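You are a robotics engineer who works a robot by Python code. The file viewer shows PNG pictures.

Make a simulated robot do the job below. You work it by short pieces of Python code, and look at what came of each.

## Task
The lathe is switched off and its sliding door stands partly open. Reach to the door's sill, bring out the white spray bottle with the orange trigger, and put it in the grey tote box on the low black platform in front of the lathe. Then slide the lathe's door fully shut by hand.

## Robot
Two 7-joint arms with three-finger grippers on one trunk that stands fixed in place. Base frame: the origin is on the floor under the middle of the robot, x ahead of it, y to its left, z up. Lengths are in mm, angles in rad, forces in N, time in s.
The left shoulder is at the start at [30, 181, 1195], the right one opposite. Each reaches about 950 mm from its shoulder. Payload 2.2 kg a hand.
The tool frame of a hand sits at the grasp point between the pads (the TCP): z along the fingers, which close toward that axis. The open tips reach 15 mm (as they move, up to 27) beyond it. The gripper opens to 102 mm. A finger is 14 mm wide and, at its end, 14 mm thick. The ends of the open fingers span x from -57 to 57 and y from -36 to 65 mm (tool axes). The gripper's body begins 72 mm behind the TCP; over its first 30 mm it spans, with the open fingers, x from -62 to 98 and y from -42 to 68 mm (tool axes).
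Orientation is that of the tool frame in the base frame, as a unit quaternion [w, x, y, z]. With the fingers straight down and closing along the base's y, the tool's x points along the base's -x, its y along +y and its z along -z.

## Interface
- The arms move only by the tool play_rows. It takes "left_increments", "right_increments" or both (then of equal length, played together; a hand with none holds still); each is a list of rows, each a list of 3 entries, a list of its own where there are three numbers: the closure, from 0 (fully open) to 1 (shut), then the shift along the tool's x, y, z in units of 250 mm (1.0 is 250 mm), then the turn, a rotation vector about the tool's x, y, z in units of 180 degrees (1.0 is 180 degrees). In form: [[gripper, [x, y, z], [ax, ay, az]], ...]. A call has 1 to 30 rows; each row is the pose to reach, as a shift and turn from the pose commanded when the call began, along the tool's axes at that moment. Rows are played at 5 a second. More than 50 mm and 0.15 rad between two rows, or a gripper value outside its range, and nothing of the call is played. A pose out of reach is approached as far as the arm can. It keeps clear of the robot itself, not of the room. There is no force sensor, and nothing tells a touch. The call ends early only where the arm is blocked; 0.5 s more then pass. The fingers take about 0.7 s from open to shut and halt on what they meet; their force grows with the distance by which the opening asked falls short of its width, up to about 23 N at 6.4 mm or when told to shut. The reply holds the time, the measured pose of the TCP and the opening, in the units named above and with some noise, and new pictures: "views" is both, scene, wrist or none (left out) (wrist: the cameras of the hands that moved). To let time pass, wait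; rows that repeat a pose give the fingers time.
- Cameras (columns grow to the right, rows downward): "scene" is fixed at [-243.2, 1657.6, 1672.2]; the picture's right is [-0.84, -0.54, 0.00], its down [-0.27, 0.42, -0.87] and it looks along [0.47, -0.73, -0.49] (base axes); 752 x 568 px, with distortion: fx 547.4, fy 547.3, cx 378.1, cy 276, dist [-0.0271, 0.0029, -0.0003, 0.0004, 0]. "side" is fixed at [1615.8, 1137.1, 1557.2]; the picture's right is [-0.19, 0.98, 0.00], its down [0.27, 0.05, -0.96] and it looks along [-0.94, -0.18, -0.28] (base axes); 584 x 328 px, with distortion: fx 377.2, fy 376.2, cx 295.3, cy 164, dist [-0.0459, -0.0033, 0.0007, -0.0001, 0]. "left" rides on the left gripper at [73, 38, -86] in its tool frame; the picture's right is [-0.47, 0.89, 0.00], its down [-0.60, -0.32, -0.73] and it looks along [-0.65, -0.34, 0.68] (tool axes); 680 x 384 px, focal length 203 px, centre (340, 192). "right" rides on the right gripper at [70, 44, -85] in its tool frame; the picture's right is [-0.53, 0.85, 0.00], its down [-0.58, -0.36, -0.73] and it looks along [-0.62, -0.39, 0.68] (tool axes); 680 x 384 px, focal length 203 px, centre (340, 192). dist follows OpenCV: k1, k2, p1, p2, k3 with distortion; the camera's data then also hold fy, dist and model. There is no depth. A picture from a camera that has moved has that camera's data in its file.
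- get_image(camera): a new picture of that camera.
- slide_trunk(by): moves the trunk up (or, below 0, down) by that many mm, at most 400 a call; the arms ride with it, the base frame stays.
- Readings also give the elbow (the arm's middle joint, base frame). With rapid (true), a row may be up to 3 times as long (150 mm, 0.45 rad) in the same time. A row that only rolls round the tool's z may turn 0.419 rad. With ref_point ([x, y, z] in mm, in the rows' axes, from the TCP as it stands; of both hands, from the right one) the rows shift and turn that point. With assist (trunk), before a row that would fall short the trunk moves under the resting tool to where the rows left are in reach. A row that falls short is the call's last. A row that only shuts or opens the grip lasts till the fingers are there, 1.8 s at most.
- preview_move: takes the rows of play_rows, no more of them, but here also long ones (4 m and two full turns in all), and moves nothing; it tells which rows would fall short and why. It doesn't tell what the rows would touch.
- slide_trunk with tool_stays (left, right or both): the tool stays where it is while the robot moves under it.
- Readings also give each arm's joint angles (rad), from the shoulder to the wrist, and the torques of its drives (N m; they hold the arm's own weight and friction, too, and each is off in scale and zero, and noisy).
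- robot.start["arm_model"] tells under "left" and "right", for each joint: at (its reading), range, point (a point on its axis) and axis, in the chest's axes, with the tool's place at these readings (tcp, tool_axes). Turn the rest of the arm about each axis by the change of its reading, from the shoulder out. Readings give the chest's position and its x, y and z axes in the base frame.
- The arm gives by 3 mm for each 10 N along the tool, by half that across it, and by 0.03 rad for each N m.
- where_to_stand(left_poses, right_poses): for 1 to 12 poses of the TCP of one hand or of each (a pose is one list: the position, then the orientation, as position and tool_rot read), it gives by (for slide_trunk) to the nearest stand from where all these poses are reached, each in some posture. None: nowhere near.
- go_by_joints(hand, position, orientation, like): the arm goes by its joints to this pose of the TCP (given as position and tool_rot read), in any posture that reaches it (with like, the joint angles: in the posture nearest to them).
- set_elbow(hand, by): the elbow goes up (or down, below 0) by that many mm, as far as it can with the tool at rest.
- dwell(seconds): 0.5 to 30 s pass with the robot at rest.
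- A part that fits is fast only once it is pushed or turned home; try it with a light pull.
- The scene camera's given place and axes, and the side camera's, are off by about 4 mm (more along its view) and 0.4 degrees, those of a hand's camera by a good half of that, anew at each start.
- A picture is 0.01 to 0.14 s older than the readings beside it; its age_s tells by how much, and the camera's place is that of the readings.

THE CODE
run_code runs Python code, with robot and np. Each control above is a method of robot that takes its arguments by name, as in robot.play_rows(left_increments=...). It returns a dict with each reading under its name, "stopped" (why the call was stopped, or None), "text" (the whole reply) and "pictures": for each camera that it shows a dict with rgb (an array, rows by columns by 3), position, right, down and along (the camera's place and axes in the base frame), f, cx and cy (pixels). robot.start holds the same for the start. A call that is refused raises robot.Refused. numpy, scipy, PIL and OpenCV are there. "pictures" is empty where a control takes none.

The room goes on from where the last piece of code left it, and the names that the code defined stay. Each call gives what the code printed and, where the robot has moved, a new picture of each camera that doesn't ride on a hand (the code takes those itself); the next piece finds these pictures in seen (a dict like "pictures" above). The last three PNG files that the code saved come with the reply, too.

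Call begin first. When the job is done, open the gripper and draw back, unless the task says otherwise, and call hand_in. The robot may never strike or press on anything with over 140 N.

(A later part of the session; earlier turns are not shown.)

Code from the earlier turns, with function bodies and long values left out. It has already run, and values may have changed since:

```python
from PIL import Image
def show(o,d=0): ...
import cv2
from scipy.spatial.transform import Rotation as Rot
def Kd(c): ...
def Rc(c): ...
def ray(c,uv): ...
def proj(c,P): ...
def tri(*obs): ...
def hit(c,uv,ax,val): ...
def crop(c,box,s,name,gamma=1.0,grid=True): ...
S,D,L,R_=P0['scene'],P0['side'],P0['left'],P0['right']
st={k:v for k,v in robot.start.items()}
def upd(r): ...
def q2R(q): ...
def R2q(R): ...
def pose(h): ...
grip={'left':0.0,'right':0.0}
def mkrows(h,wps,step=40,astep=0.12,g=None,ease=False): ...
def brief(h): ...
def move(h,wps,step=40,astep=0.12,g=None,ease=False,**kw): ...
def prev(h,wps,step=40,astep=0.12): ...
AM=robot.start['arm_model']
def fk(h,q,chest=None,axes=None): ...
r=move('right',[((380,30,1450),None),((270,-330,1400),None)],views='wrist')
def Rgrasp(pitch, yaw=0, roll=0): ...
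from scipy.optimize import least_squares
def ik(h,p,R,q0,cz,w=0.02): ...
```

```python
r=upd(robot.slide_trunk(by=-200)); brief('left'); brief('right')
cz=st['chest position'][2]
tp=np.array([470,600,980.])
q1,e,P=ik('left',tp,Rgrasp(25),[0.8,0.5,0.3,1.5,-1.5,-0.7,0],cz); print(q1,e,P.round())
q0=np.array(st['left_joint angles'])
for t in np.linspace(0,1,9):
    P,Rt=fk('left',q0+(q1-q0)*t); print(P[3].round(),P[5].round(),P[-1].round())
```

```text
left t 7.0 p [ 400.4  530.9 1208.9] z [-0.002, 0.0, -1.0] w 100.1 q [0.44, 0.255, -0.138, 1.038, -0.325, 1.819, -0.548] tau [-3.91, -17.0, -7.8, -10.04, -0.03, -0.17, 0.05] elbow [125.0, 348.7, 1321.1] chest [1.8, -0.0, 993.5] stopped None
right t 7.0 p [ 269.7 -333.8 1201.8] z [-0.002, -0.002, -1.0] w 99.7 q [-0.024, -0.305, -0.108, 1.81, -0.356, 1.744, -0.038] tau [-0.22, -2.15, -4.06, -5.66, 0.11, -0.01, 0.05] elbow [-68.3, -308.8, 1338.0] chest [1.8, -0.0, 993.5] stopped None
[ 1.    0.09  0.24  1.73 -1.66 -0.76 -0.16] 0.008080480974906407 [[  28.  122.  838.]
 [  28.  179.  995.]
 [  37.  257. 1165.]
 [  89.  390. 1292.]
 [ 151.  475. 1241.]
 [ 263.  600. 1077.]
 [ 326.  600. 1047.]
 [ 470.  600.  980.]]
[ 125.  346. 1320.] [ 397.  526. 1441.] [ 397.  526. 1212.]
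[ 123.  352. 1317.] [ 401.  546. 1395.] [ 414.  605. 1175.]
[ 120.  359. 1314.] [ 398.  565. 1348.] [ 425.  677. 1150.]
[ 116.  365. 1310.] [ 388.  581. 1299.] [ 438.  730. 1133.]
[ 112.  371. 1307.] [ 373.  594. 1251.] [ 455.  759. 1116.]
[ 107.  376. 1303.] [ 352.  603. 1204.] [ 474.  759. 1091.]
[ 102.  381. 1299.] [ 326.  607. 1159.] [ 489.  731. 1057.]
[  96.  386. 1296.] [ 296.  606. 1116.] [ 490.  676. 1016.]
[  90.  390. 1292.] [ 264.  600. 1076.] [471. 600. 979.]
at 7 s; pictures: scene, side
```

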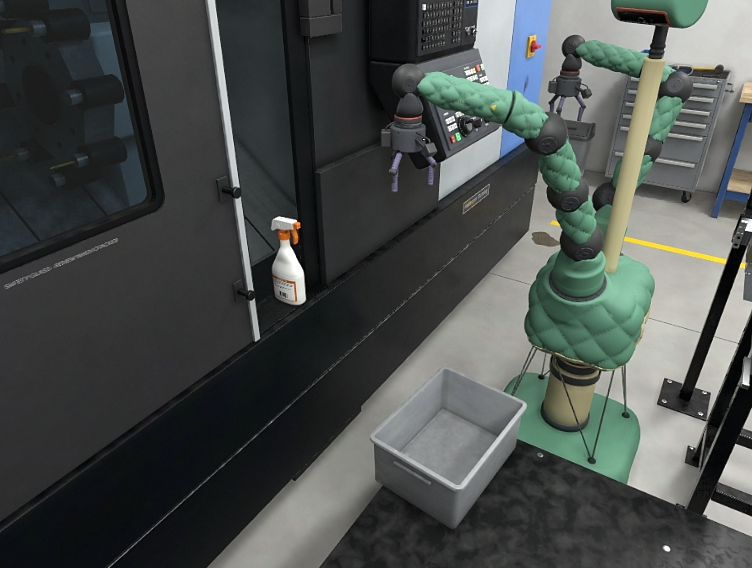

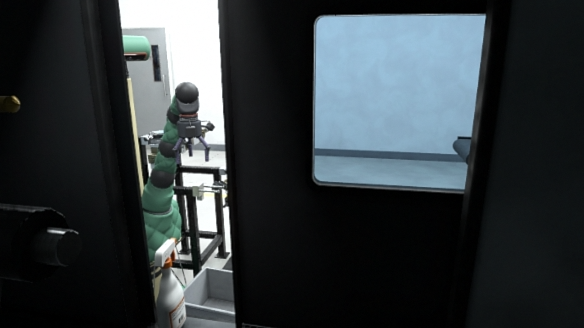

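```python
r=upd(robot.go_by_joints(hand='left',position=tp.tolist(),orientation=R2q(Rgrasp(25)),like=[float(x) for x in q1])); brief('left')
V={}
def look(name,cam='left',save=None,gamma=0.7,s=2):
    c=robot.get_image(camera=cam)['pictures'][cam]; V[name]=c
    H,W=c['rgb'].shape[:2]
    crop(c,(0,0,W,H),s,save or name+'.png',gamma); return c
look('v1')
```

```text
left t 12.2 p [468.7 599.9 980.2] z [0.906, 0.003, -0.424] w 100.1 q [1.004, 0.052, 0.286, 1.719, -1.667, -0.759, -0.148] tau [-3.09, -19.34, -10.38, -10.15, 0.74, -1.34, 0.1] elbow [90.4, 388.9, 1292.7] chest [1.6, 0.2, 994.0] stopped None
at 12 s; pictures: scene, side, v1.png
```

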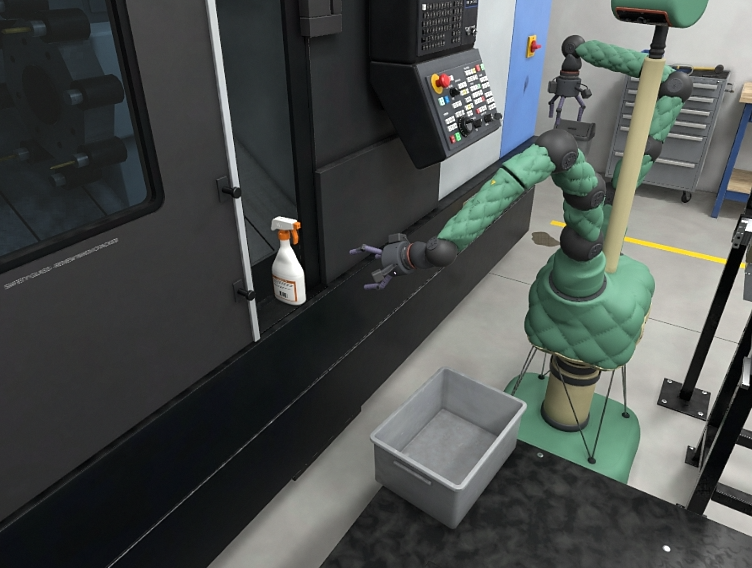

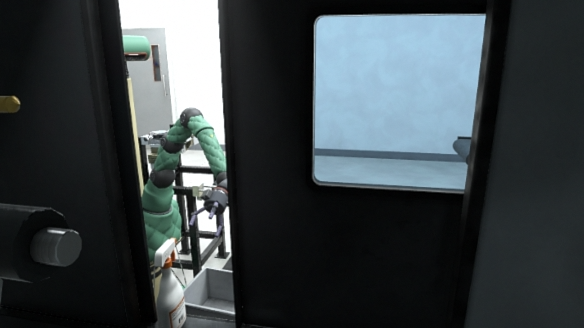

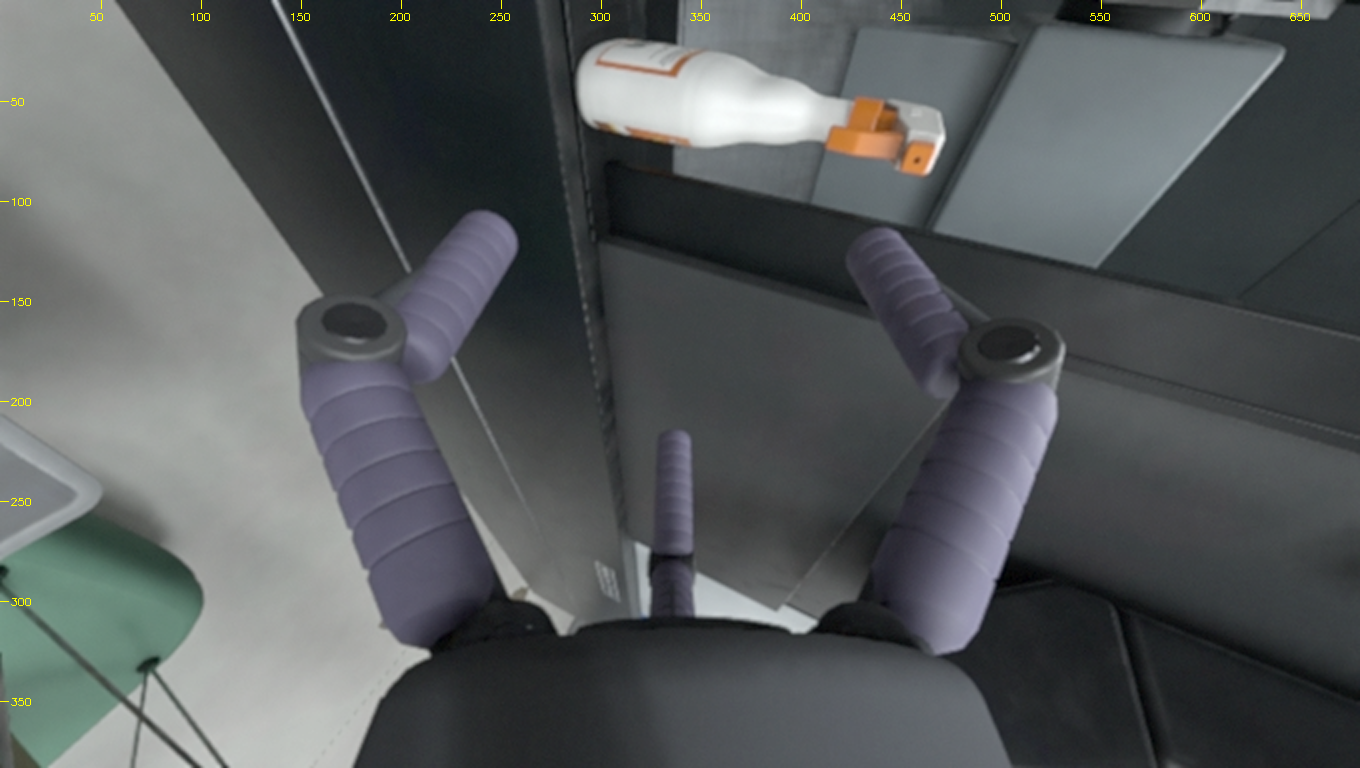

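```python
r=move('left',[((590,565,930),Rgrasp(15,30))]); look('v2')
r=move('left',[((610,630,915),Rgrasp(22,0))]); look('v3')
```

```text
left t 13.8 p [589.6 565.3 932.4] z [0.839, 0.478, -0.257] w 100.1 q [0.613, 0.073, 0.677, 1.571, -0.068, -0.677, -1.295] tau [-5.04, -19.44, -10.8, -10.19, -0.26, -2.32, 0.01] elbow [167.3, 377.1, 1242.8] chest [1.7, 2.2, 995.2] stopped None
left t 15.4 p [611.6 629.2 913.9] z [0.928, 0.001, -0.373] w 100.1 q [0.848, 0.459, 0.243, 1.356, -1.529, -0.658, -0.197] tau [-4.56, -24.95, -11.29, -11.21, 0.65, -1.65, 0.04] elbow [185.4, 446.7, 1204.6] chest [1.8, 2.6, 995.2] stopped None
at 15 s; pictures: scene, side, v2.png, v3.png
```

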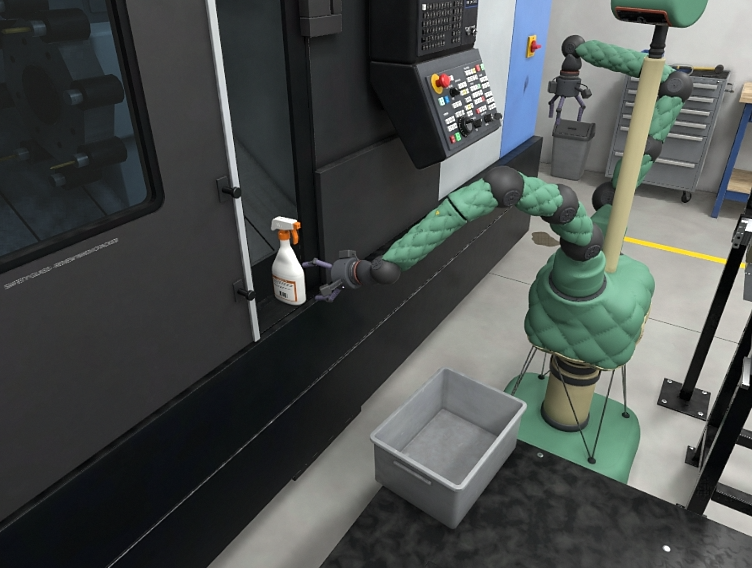

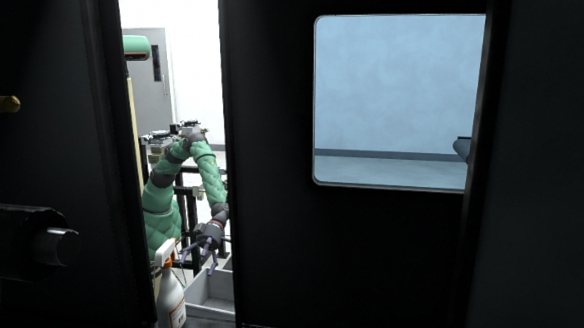

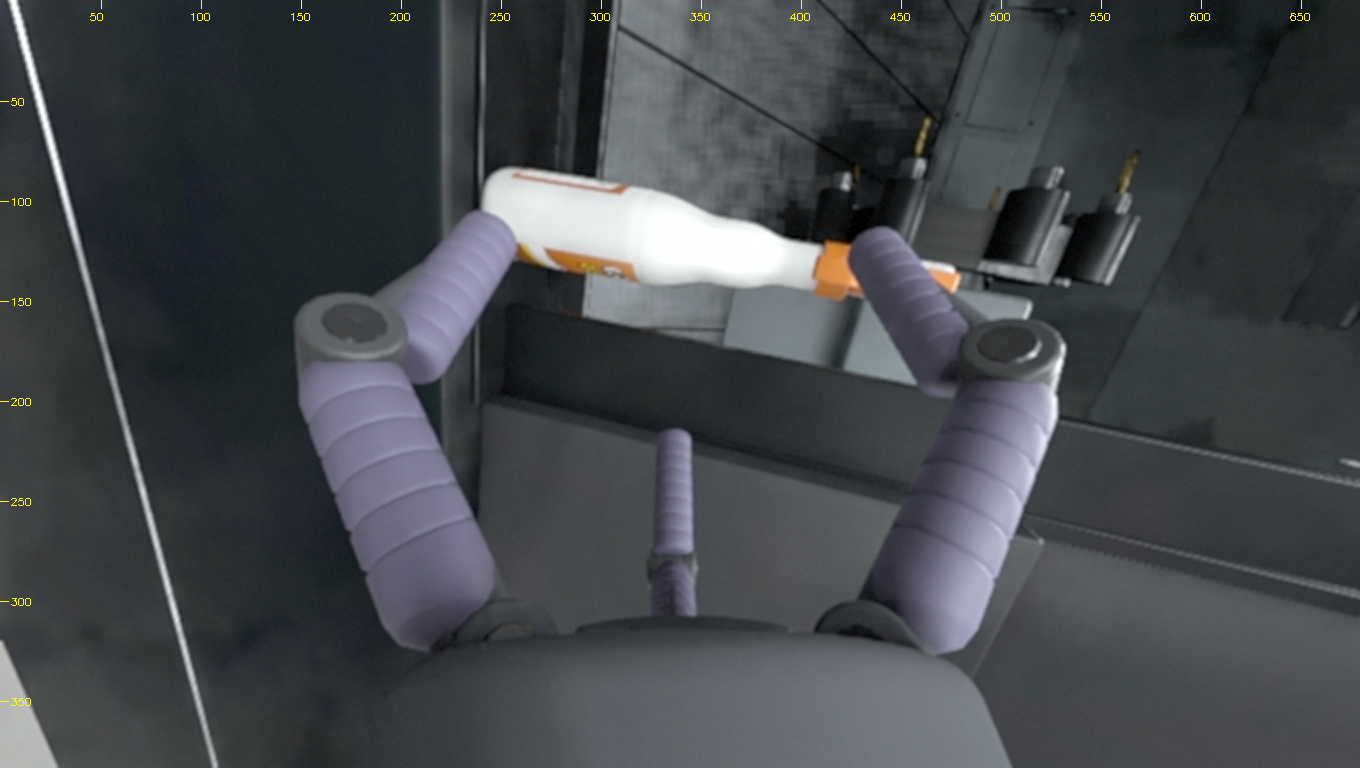

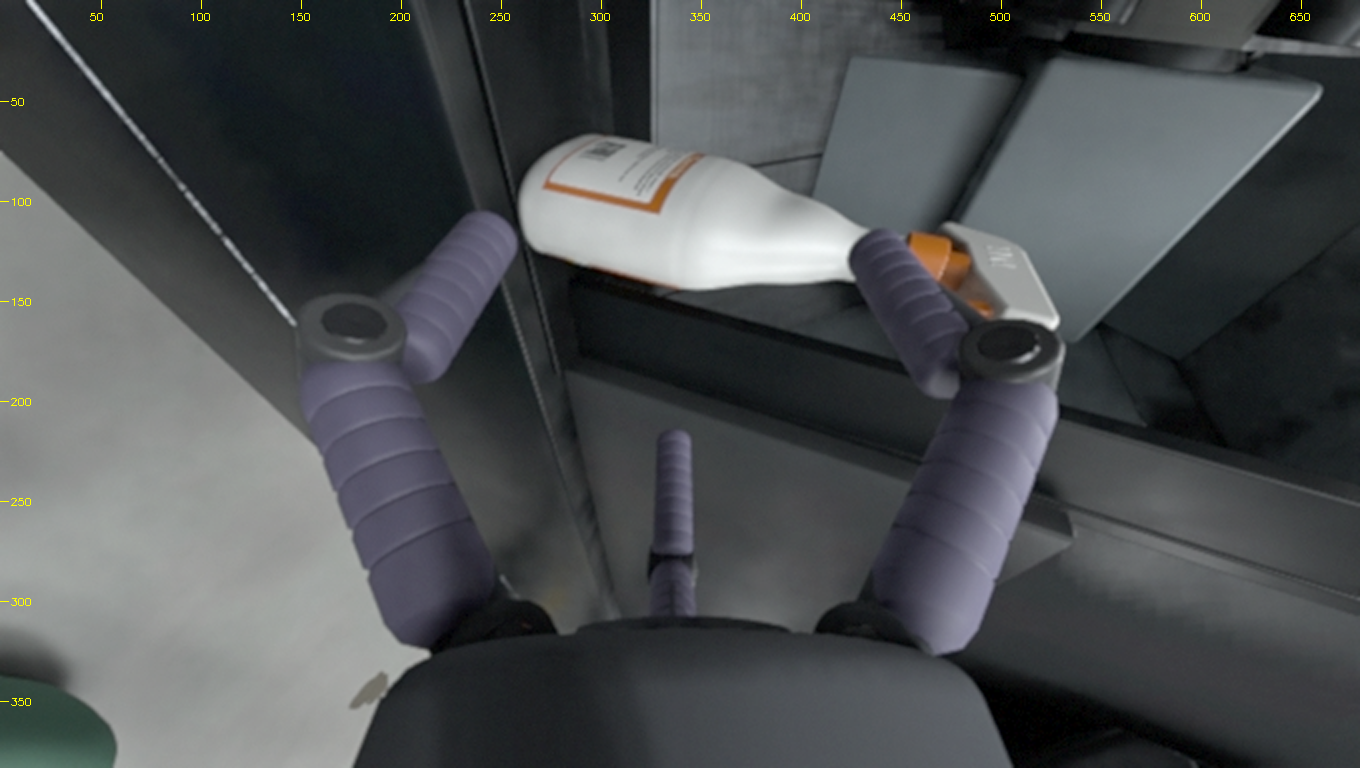

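```python
def ortho(c,o,ex,ey,W,H,s=2,gamma=0.7):
    xs,ys=np.meshgrid(np.arange(int(W*s))/s,np.arange(int(H*s))/s)
    P=np.array(o,float)+xs[...,None]*np.array(ex,float)+ys[...,None]*np.array(ey,float)
    uv=proj(c,P.reshape(-1,3)).reshape(xs.shape+(2,)).astype(np.float32)
    im=cv2.remap(c['rgb'],uv[...,0],uv[...,1],cv2.INTER_CUBIC)
    return (255*(im/255.)**gamma).astype(np.uint8)
v1,v2,v3=V['v1'],V['v2'],V['v3']
print([v['position'] for v in (v1,v2,v3)])
print('jamb inner bottom',tri((v1,(303,80)),(v2,(254,151)),(v3,(285,138))))
print('jamb front bottom',tri((v1,(304,117)),(v2,(251,196)),(v3,(288.5,176))))
print('panel bottom',tri((v1,(299,119)),(v2,(241,201)),(v3,(283,185))))
print('panel top',tri((v2,(520,270)),(v3,(537,267))))
print('label corner top',tri((v1,(338,36.5)),(v2,(310.5,95.5)),(v3,(329,105))))
print('label corner bot',tri((v1,(298.5,32)),(v2,(256,87.5)),(v3,(271.5,93))))
print('nozzle',tri((v1,(458,79)),(L,(414.5,147.5)),(v2,(472,140))))
ims=[]
for c in (v1,v2,v3,S):
    d=np.array([750,598,0])-np.array(c['position']); d[2]=0; d/=np.linalg.norm(d); ex=np.array([d[1],-d[0],0])
    im=ortho(c,np.array([750,598,1060])-80*ex,ex,(0,0,-1),160,320,s=2.5,gamma=1).copy()
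    for k in range(0,161,20): cv2.line(im,(int(k*2.5),0),(int(k*2.5),800),(0,255,255) if k!=80 else (255,0,0),1)
    for z in range(1060,740,-20): cv2.putText(im,str(z),(0,int((1060-z)*2.5)+4),0,.4,(255,255,0),1)
    ims.append(im); print(ex)
Image.fromarray(np.hstack(ims)).save('a.png')
```

```text
[array([ 389.5,  682. , 1013.2]), array([475.3, 595.6, 949.4]), array([529.8, 711.6, 941.7])]
jamb inner bottom (array([752.3 , 539.71, 768.74]), [1.2, 1.1, 0.5])
jamb front bottom (array([742.65, 469.85, 770.59]), [2.5, 2.0, 1.3])
panel bottom (array([717.91, 473.07, 774.01]), [1.2, 1.2, 0.6])
panel top (array([ 724.96,  469.09, 1143.57]), [1.1, 1.1])
label corner top (array([713.87, 623.17, 860.2 ]), [0.8, 0.4, 0.7])
label corner bot (array([713.67, 622.24, 793.05]), [2.0, 0.7, 1.3])
nozzle (array([ 699.28,  601.4 , 1033.01]), [0.7, 3.3, 3.6])
[-0.23 -0.97  0.  ]
[ 0.01 -1.    0.  ]
[-0.46 -0.89  0.  ]
[-0.73 -0.68  0.  ]
at 15 s; pictures: a.png
```

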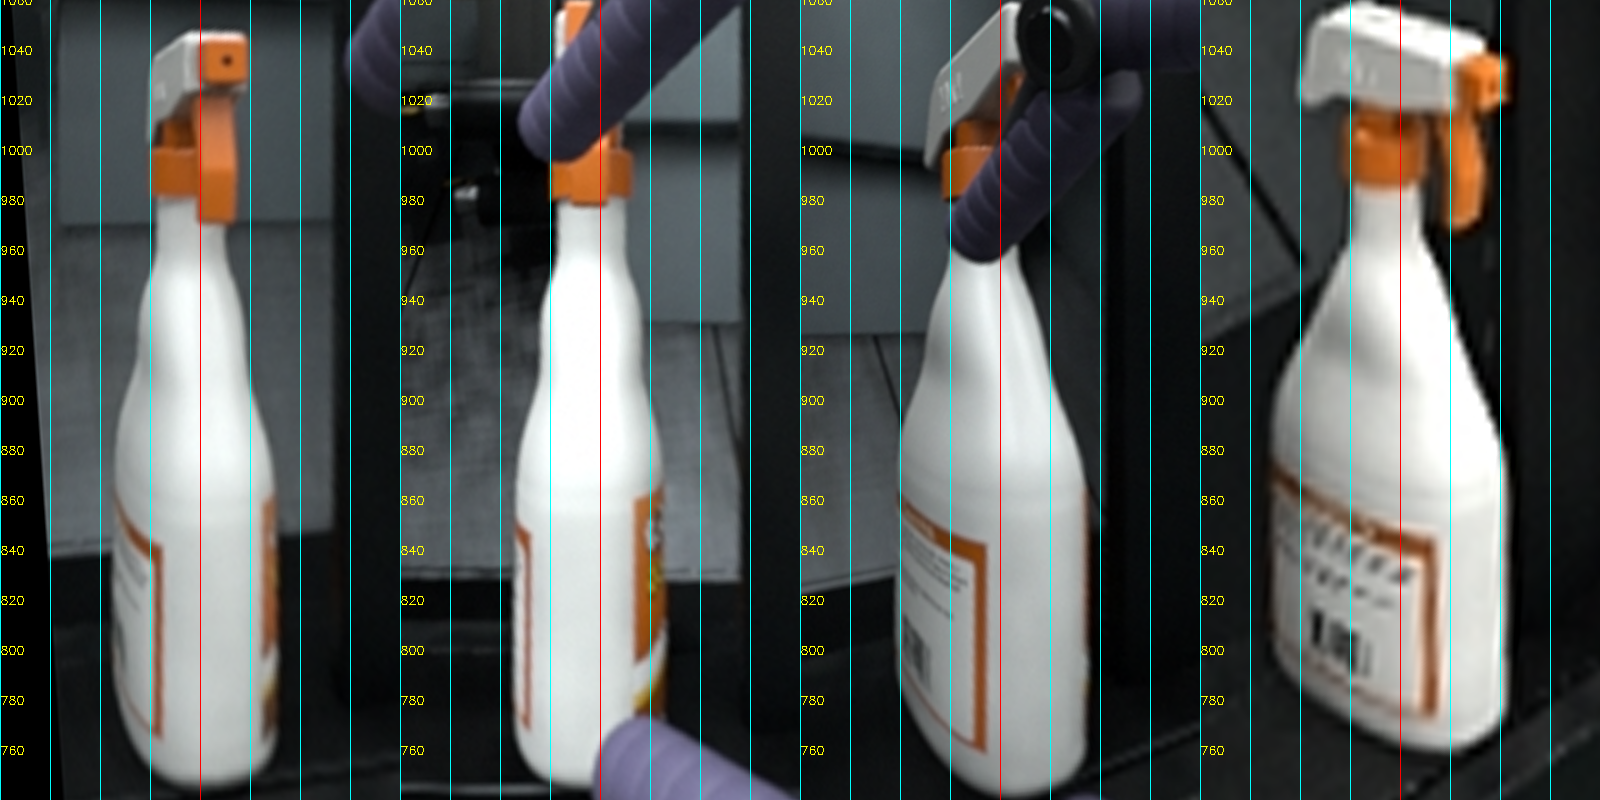

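```python
wps=[((450,615,900),Rgrasp(25,0)),((360,640,800),Rgrasp(25,45)),((235,660,740),Rgrasp(25,85))]
prev('left',wps)
q=st['left_joint angles']
for p,R in wps+[((225,660,425),Rgrasp(25,85))]:
    q,e,P=ik('left',np.array(p),R,q,995); print(q,round(e,1),P[3].round(),P[5].round())
r=move('left',wps); look('t1')
```

```text
every row is in reach
[ 1.09  0.19  0.34  1.68 -1.56 -0.82 -0.37] 0.0 [ 103.  427. 1253.] [243. 615. 997.]
[ 1.06  0.14  0.59  1.91 -0.25 -0.91 -1.18] 0.0 [ 116.  429. 1224.] [214. 494. 897.]
[ 1.03  0.27  0.68  1.89  0.5  -1.2  -1.23] 0.0 [ 143.  447. 1176.] [217. 454. 837.]
[ 1.17  1.26  0.55  1.14  0.33 -1.29 -1.14] 0.0 [165. 476. 866.] [207. 454. 522.]
left t 20.3 p [234.8 661.  738.7] z [0.075, 0.901, -0.427] w 100.1 q [1.033, 0.122, 0.887, 1.761, 0.506, -1.15, -1.255] tau [-2.93, -17.46, -8.24, -4.71, -0.26, -2.07, -0.04] elbow [132.1, 430.7, 1173.1] chest [1.3, 2.4, 995.1] stopped None
at 20 s; pictures: scene, side, t1.png
```

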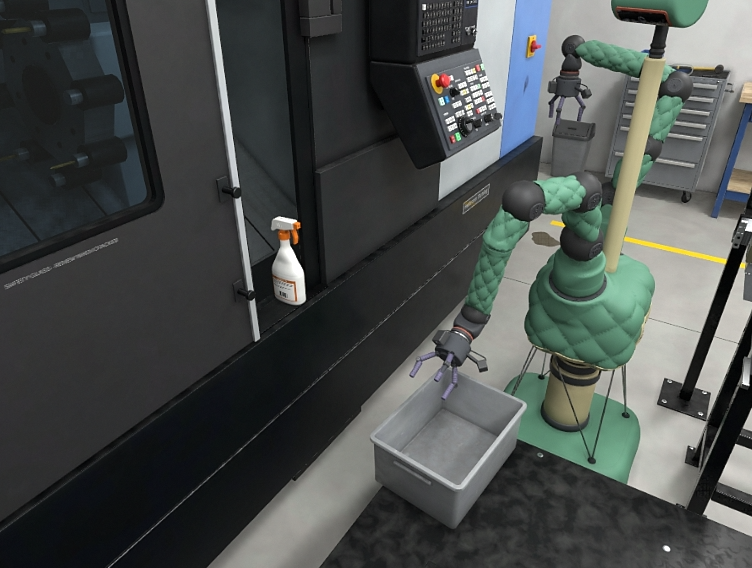

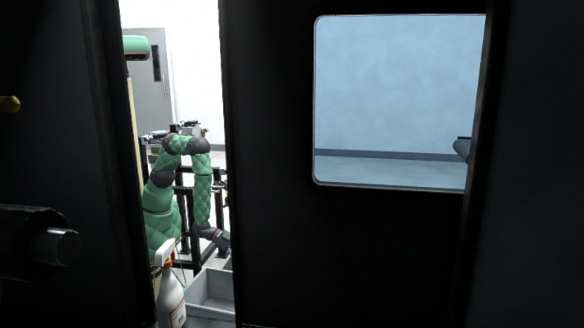

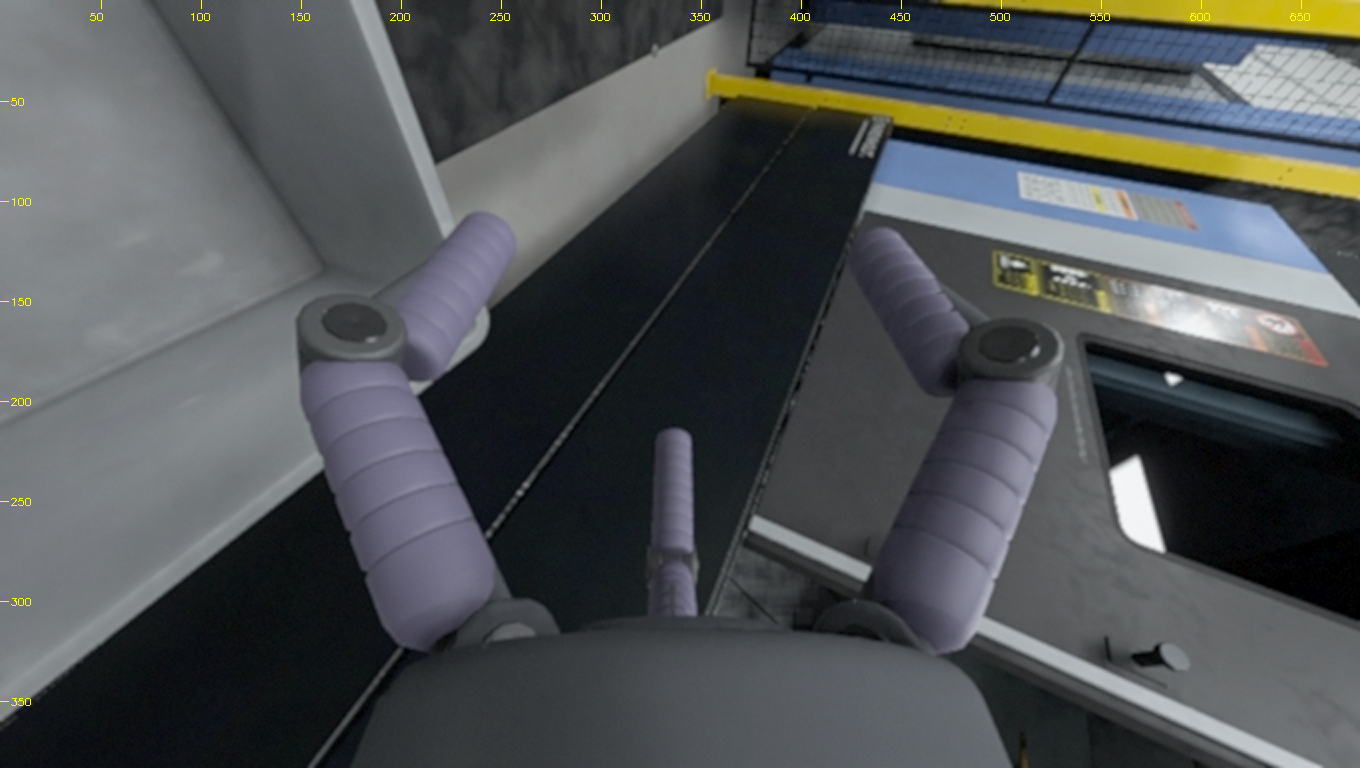

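```python
r=move('left',[((170,600,680),Rgrasp(52,85))]); look('t2')
r=move('left',[((150,680,660),Rgrasp(45,100))]); look('t3')
```

```text
left t 21.6 p [168.4 601.2 680.6] z [0.055, 0.614, -0.787] w 100.1 q [1.182, 0.044, 0.819, 1.922, 0.44, -0.684, -1.255] tau [-1.6, -17.35, -7.45, -2.84, -0.13, -1.44, 0.01] elbow [95.9, 428.7, 1203.8] chest [1.2, 2.3, 995.1] stopped None
left t 22.8 p [150.7 677.3 660.5] z [-0.124, 0.696, -0.708] w 100.1 q [1.194, 0.241, 0.763, 1.698, 0.698, -0.77, -1.29] tau [-2.24, -19.3, -7.86, -4.54, -0.18, -1.75, 0.01] elbow [114.6, 461.2, 1162.2] chest [1.2, 2.5, 995.2] stopped None
at 23 s; pictures: scene, side, t2.png, t3.png
```

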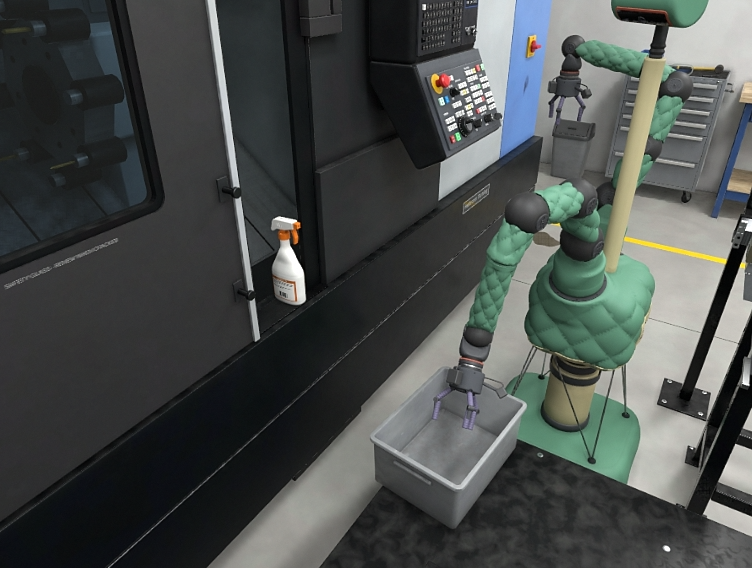

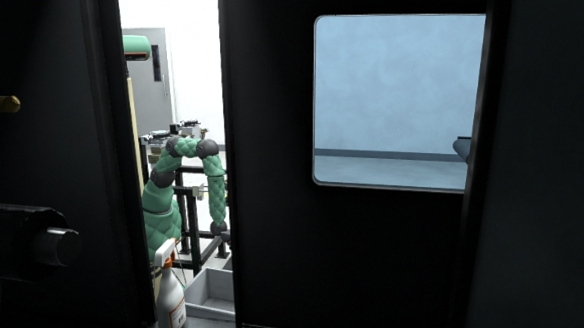

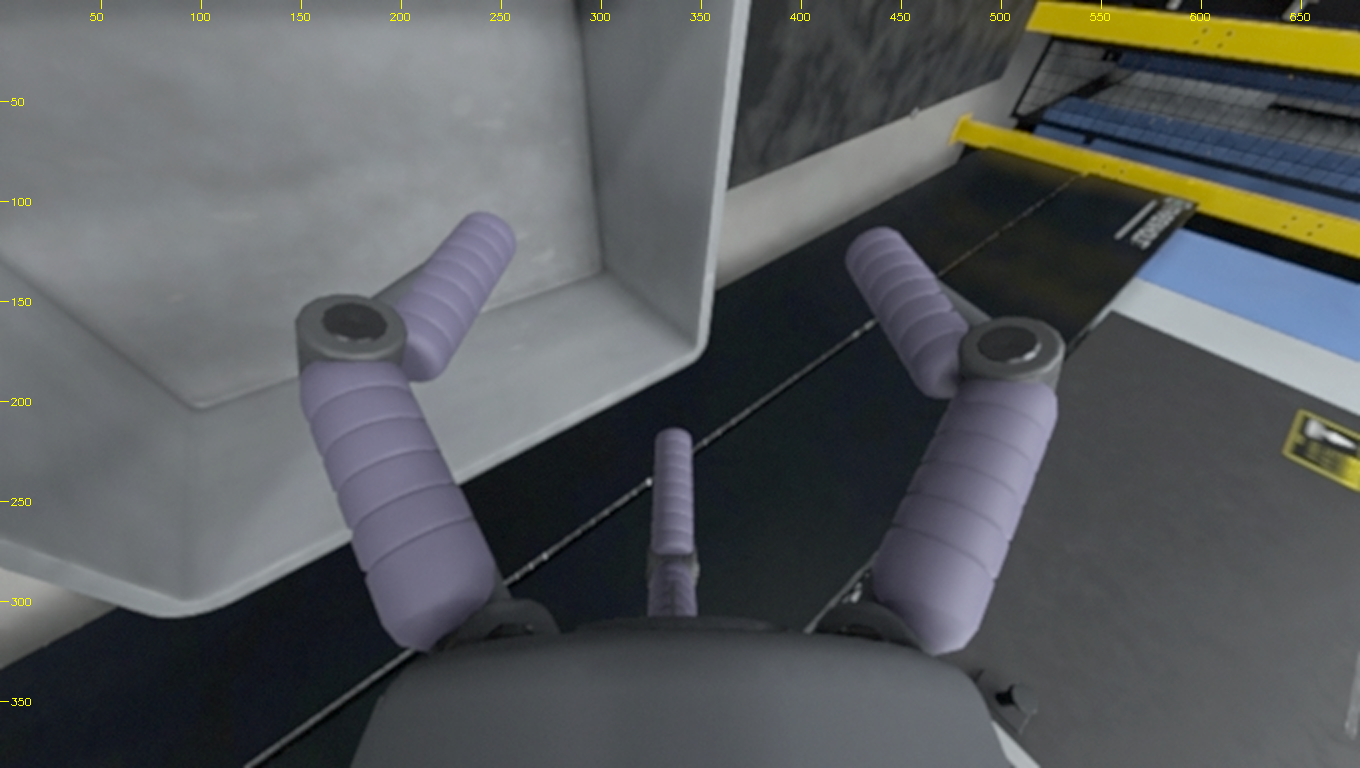

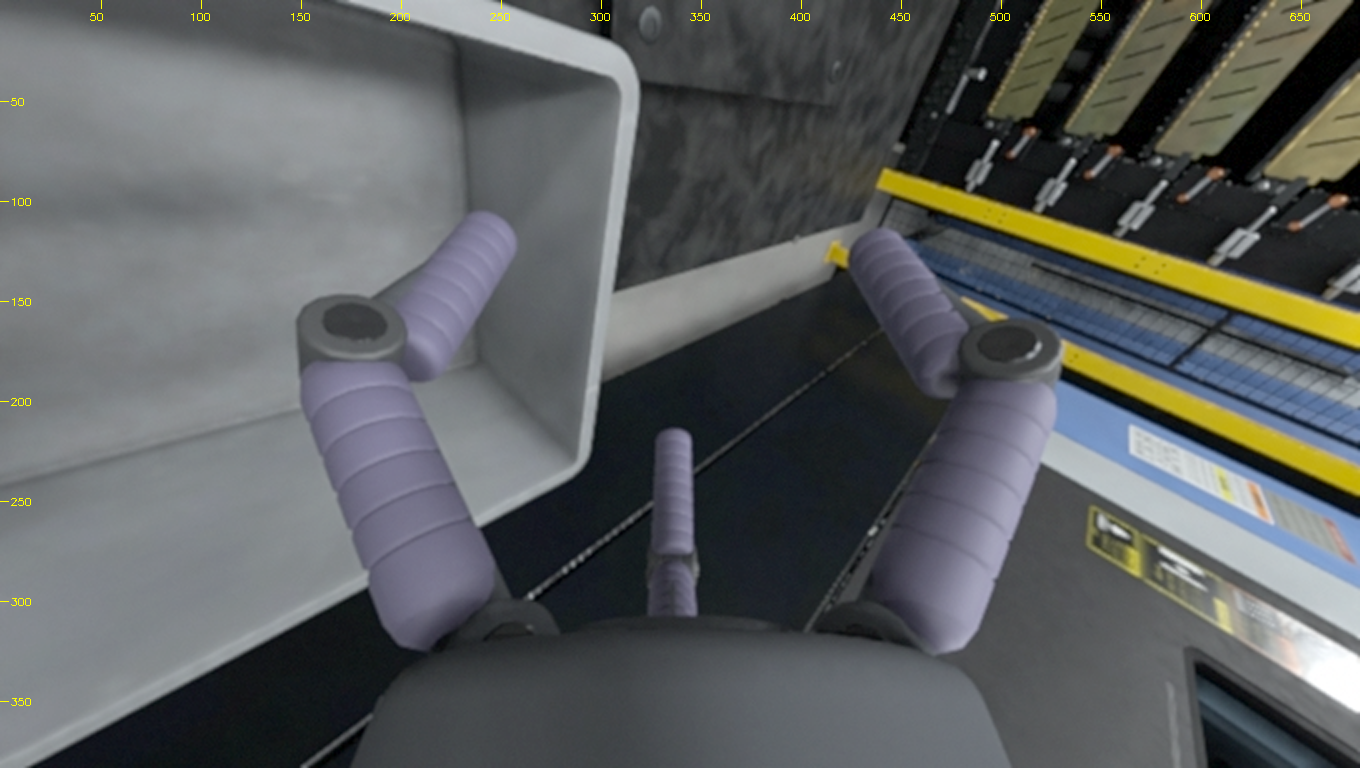

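```python
t1,t2,t3=V['t1'],V['t2'],V['t3']
print('floor far-right',tri((t1,(162.5,135)),(t2,(302,135.5)),(t3,(239,181))))
print('floor near-right',tri((t2,(98,203.5)),(S,(443,408))))
print('rim far-right',tri((t1,(244,163)),(t2,(352.5,177)),(t3,(292,234))))
print('rim near-right',tri((t2,(88,307)),(v1,(50,245)),(L,(291,18))))
print('rim far-left',tri((t3,(316,26)),(S,(458,489))))
for z in (350,360,370): print(z,hit(t2,(302,135.5),2,z),hit(t2,(98,203.5),2,z),hit(t3,(229,16),2,z),hit(t3,(239,181),2,z))
for z in (530,540): print(z,hit(t2,(346,173),2,z),hit(t2,(92,299),2,z),hit(t3,(308,40),2,z),hit(t3,(287,229),2,z))
```

```text
floor far-right (array([363.7 , 730.34, 358.65]), [0.1, 0.4, 0.4])
floor near-right (array([317.41, 373.75, 374.78]), [1.5, 1.5])
rim far-right (array([362.66, 734.51, 540.02]), [1.2, 1.0, 1.0])
rim near-right (array([338.37, 355.2 , 523.05]), [6.1, 3.3, 3.4])
rim far-left (array([ 86.26, 765.91, 528.44]), [2.1, 2.1])
350 [370.24 734.75 350.  ] [331.42 362.67 350.  ] [ 95.24 761.57 350.  ] [370.14 733.   350.  ]
360 [362.93 730.15 360.  ] [325.09 367.49 360.  ] [ 94.8  757.24 360.  ] [362.24 729.45 360.  ]
370 [355.63 725.54 370.  ] [318.77 372.31 370.  ] [ 94.36 752.92 370.  ] [354.33 725.91 370.  ]
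530 [355.87 726.62 530.  ] [322.14 364.53 530.  ] [ 95.57 755.25 530.  ] [355.54 730.33 530.  ]
540 [343.11 718.54 540.  ] [310.95 373.31 540.  ] [ 94.7  747.13 540.  ] [340.84 723.53 540.  ]
at 23 s; pictures: none, as the robot has not moved
```

```python
Rg=Rgrasp(25,0,1.3); G=np.array([748,615.5,842.]); zg=Rg[:,2]
r=move('left',[((235,660,760),Rgrasp(25,85)),((360,640,830),Rgrasp(25,45)),((470,615,920),Rg)])
r=move('left',[(G-120*zg,Rg)],ease=True)
r=move('left',[(G-95*zg,Rg)],step=10); look('g0')
```

```text
left t 27.6 p [470.4 616.8 920.4] z [0.906, 0.0, -0.424] w 100.1 q [1.047, 0.173, 0.321, 1.667, -1.581, -0.792, -0.325] tau [-3.67, -21.87, -9.81, -9.25, 0.89, -1.46, 0.0] elbow [108.0, 421.5, 1264.1] chest [1.5, 2.6, 995.2] stopped None
left t 29.5 p [638.2 612.8 895.5] z [0.91, -0.001, -0.416] w 100.1 q [0.794, 0.513, 0.236, 1.314, -1.557, -0.581, -0.175] tau [-5.99, -25.23, -10.98, -10.7, 0.63, -1.22, 0.03] elbow [201.8, 440.2, 1193.3] chest [2.0, 2.6, 995.2] stopped None
left t 30.6 p [662.4 617.1 880.2] z [0.904, 0.003, -0.427] w 100.1 q [0.771, 0.597, 0.208, 1.237, -1.593, -0.552, -0.136] tau [-6.52, -26.6, -11.59, -11.48, 0.58, -1.15, 0.08] elbow [223.2, 445.2, 1175.1] chest [2.1, 2.7, 995.2] stopped None
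at 31 s; pictures: scene, side, g0.png
```

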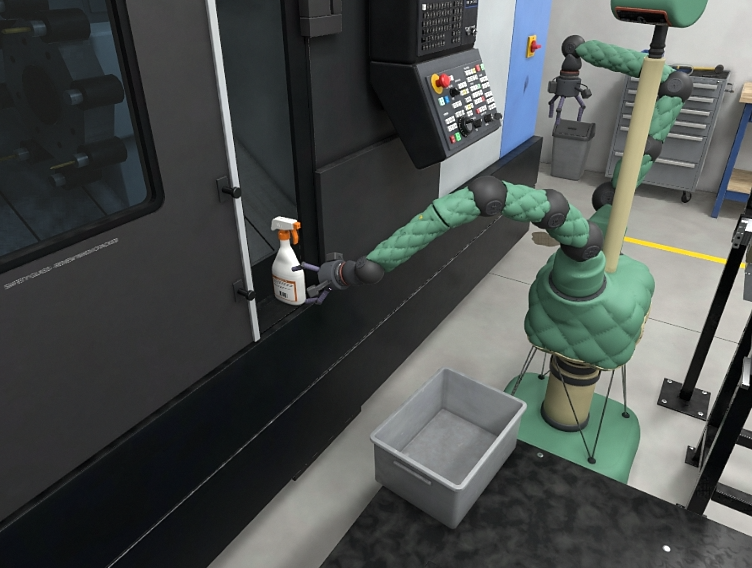

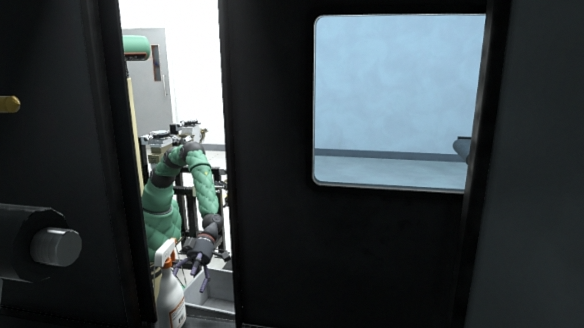

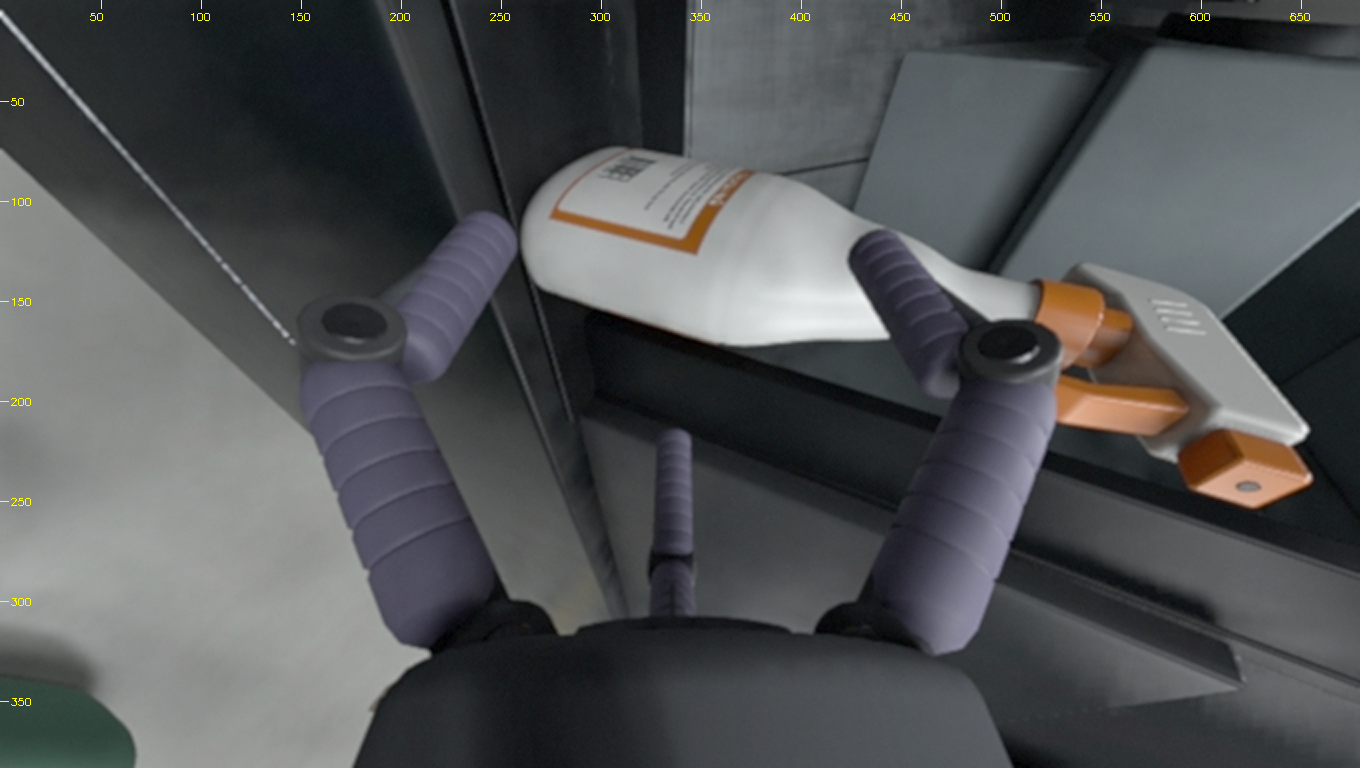

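```python
g0=V['g0']
print('label corner top',tri((v1,(338,36.5)),(v2,(310.5,95.5)),(v3,(329,105)),(g0,(348,126))))
print('label corner bot',tri((v1,(298.5,32)),(v2,(256,87.5)),(v3,(271.5,93)),(g0,(274.5,108))))
print('nozzle',tri((v1,(458,79)),(g0,(624,243))))
r=upd(robot.dwell(seconds=0.5)); brief('left')
def rel(h,d=(0,0,0),rot=(0,0,0),n=None,g=None,ease=True,hold=0,step=15,**kw):
    # shift d and rotation vector rot (deg) in BASE axes, relative to the commanded pose
    p,R=pose(h); d=np.array(d,float); rot=np.radians(np.array(rot,float))
    if g is not None: grip[h]=g
    n=n or max(1,int(np.ceil(max(np.linalg.norm(d)/step,np.linalg.norm(rot)/0.06))))
    rows=[]
    for i in range(1,n+1):
        t=i/n
        if ease: t=t*t*(3-2*t)
        rows.append([float(grip[h]),(R.T@d*t/250).tolist(),(R.T@rot*t/np.pi).tolist()])
    rows+= [rows[-1]]*hold
    r=upd(robot.play_rows(**{h+'_increments':rows},**kw)); brief(h); return r
p,R=pose('left'); print(R,Rg)
```

```text
label corner top (array([713.04, 623.21, 860.87]), [0.6, 0.2, 1.2, 1.0])
label corner bot (array([713.89, 622.21, 792.97]), [1.9, 0.8, 1.3, 0.2])
nozzle (array([ 700.27,  601.42, 1032.79]), [0.7, 0.7])
left t 31.1 p [662.5 616.9 880.1] z [0.904, 0.003, -0.427] w 100.1 q [0.771, 0.597, 0.208, 1.237, -1.592, -0.552, -0.134] tau [-6.02, -27.01, -11.57, -10.54, 0.65, -1.32, 0.1] elbow [223.2, 445.2, 1175.1] chest [2.1, 2.7, 995.2] stopped None
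[[-0.21  0.37  0.9 ]
 [ 0.88  0.48  0.  ]
 [-0.43  0.8  -0.43]] [[-0.2   0.37  0.91]
 [ 0.88  0.48  0.  ]
 [-0.44  0.79 -0.42]]
at 31 s; pictures: scene, side
```

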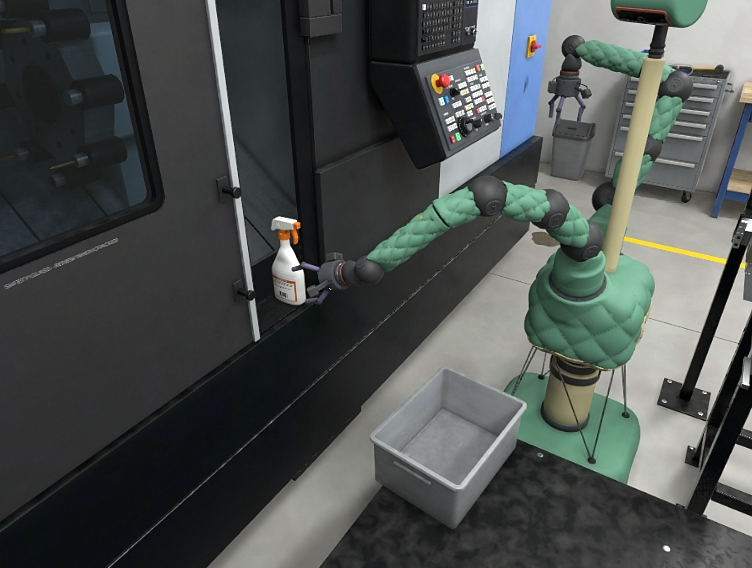

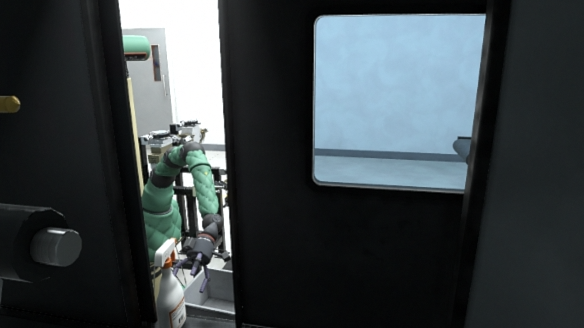

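```python
p,R=pose('left'); r=rel('left',G-35*zg-p,step=10); c=look('g1')
print(proj(c,[[713,623.2,860.9],[713.9,622.2,793]]))
```

```text
left t 32.9 p [716.3 613.9 856.3] z [0.904, 0.001, -0.428] w 100.1 q [0.719, 0.782, 0.136, 1.07, -1.67, -0.506, -0.019] tau [-6.78, -28.62, -11.52, -11.83, 0.73, -1.02, -0.03] elbow [257.7, 445.8, 1131.1] chest [2.6, 1.6, 996.3] stopped None
[[348.04 176.37]
 [250.86 145.2 ]]
at 33 s; pictures: scene, side, g1.png
```

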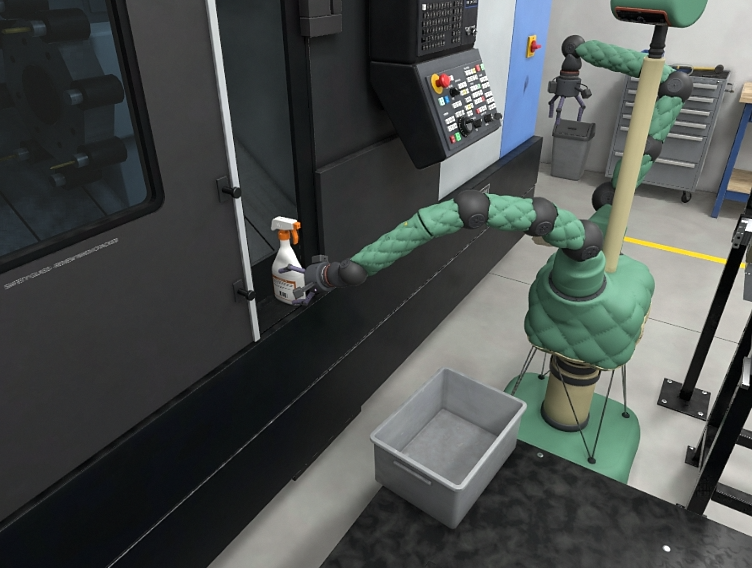

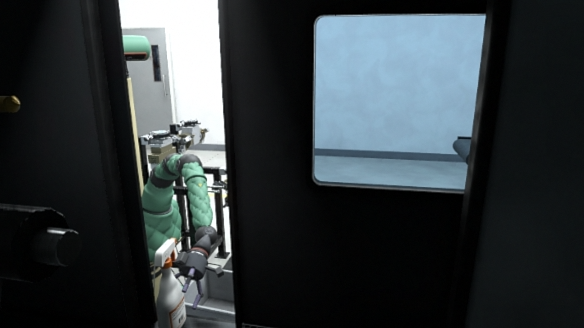

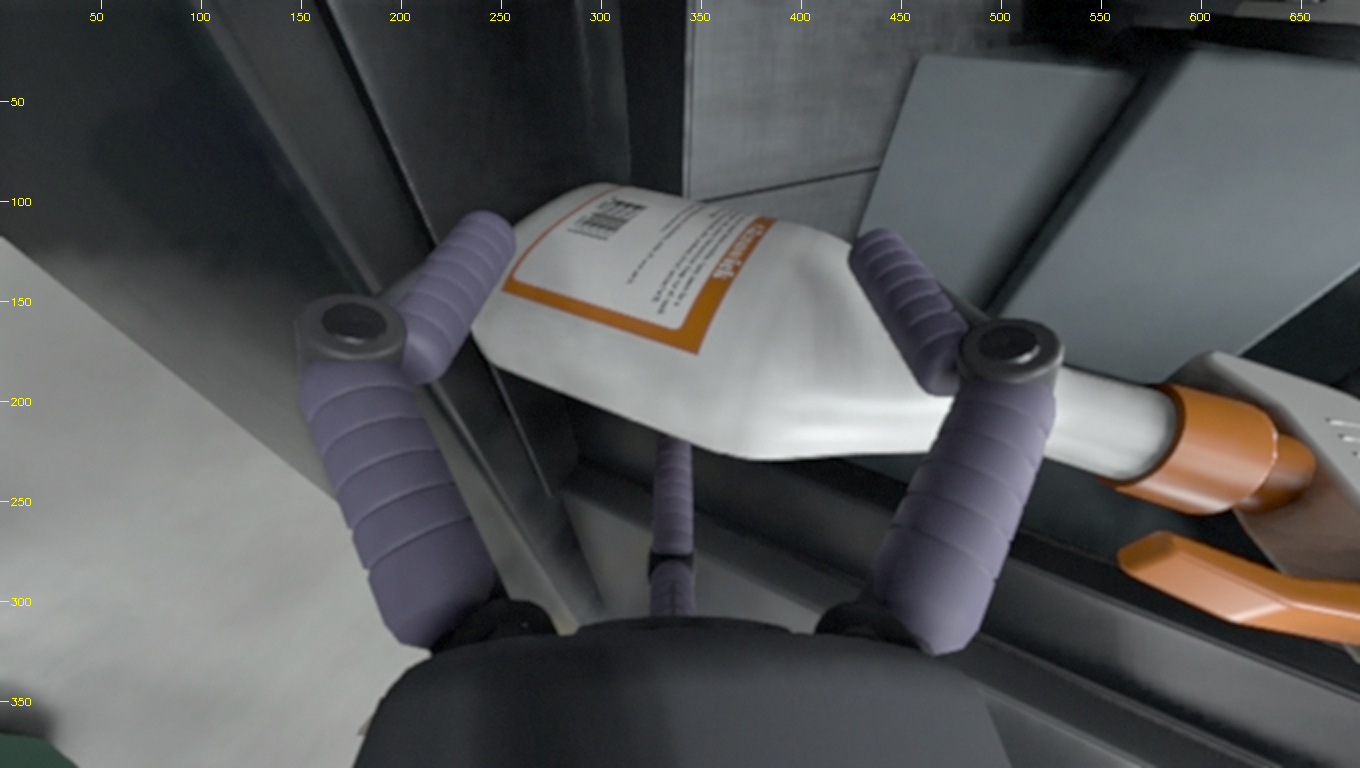

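```python
p,R=pose('left'); r=rel('left',G-p,step=7); c=look('g2')
print(proj(c,[[713,623.2,860.9],[713.9,622.2,793]]))
cs=robot.get_image(camera='side')['pictures']['side']; crop(cs,(110,190,270,328),6,'b.png',0.6)
```

```text
left t 34.6 p [749.3 615.9 841.3] z [0.904, 0.001, -0.428] w 100.1 q [0.695, 0.923, 0.065, 0.942, -1.77, -0.492, 0.106] tau [-7.0, -29.28, -12.34, -12.73, 0.79, -0.87, 0.0] elbow [280.5, 441.0, 1095.9] chest [2.7, 1.6, 996.3] stopped None
[[350.   235.09]
 [232.59 186.07]]
at 35 s; pictures: scene, side, g2.png, b.png
```

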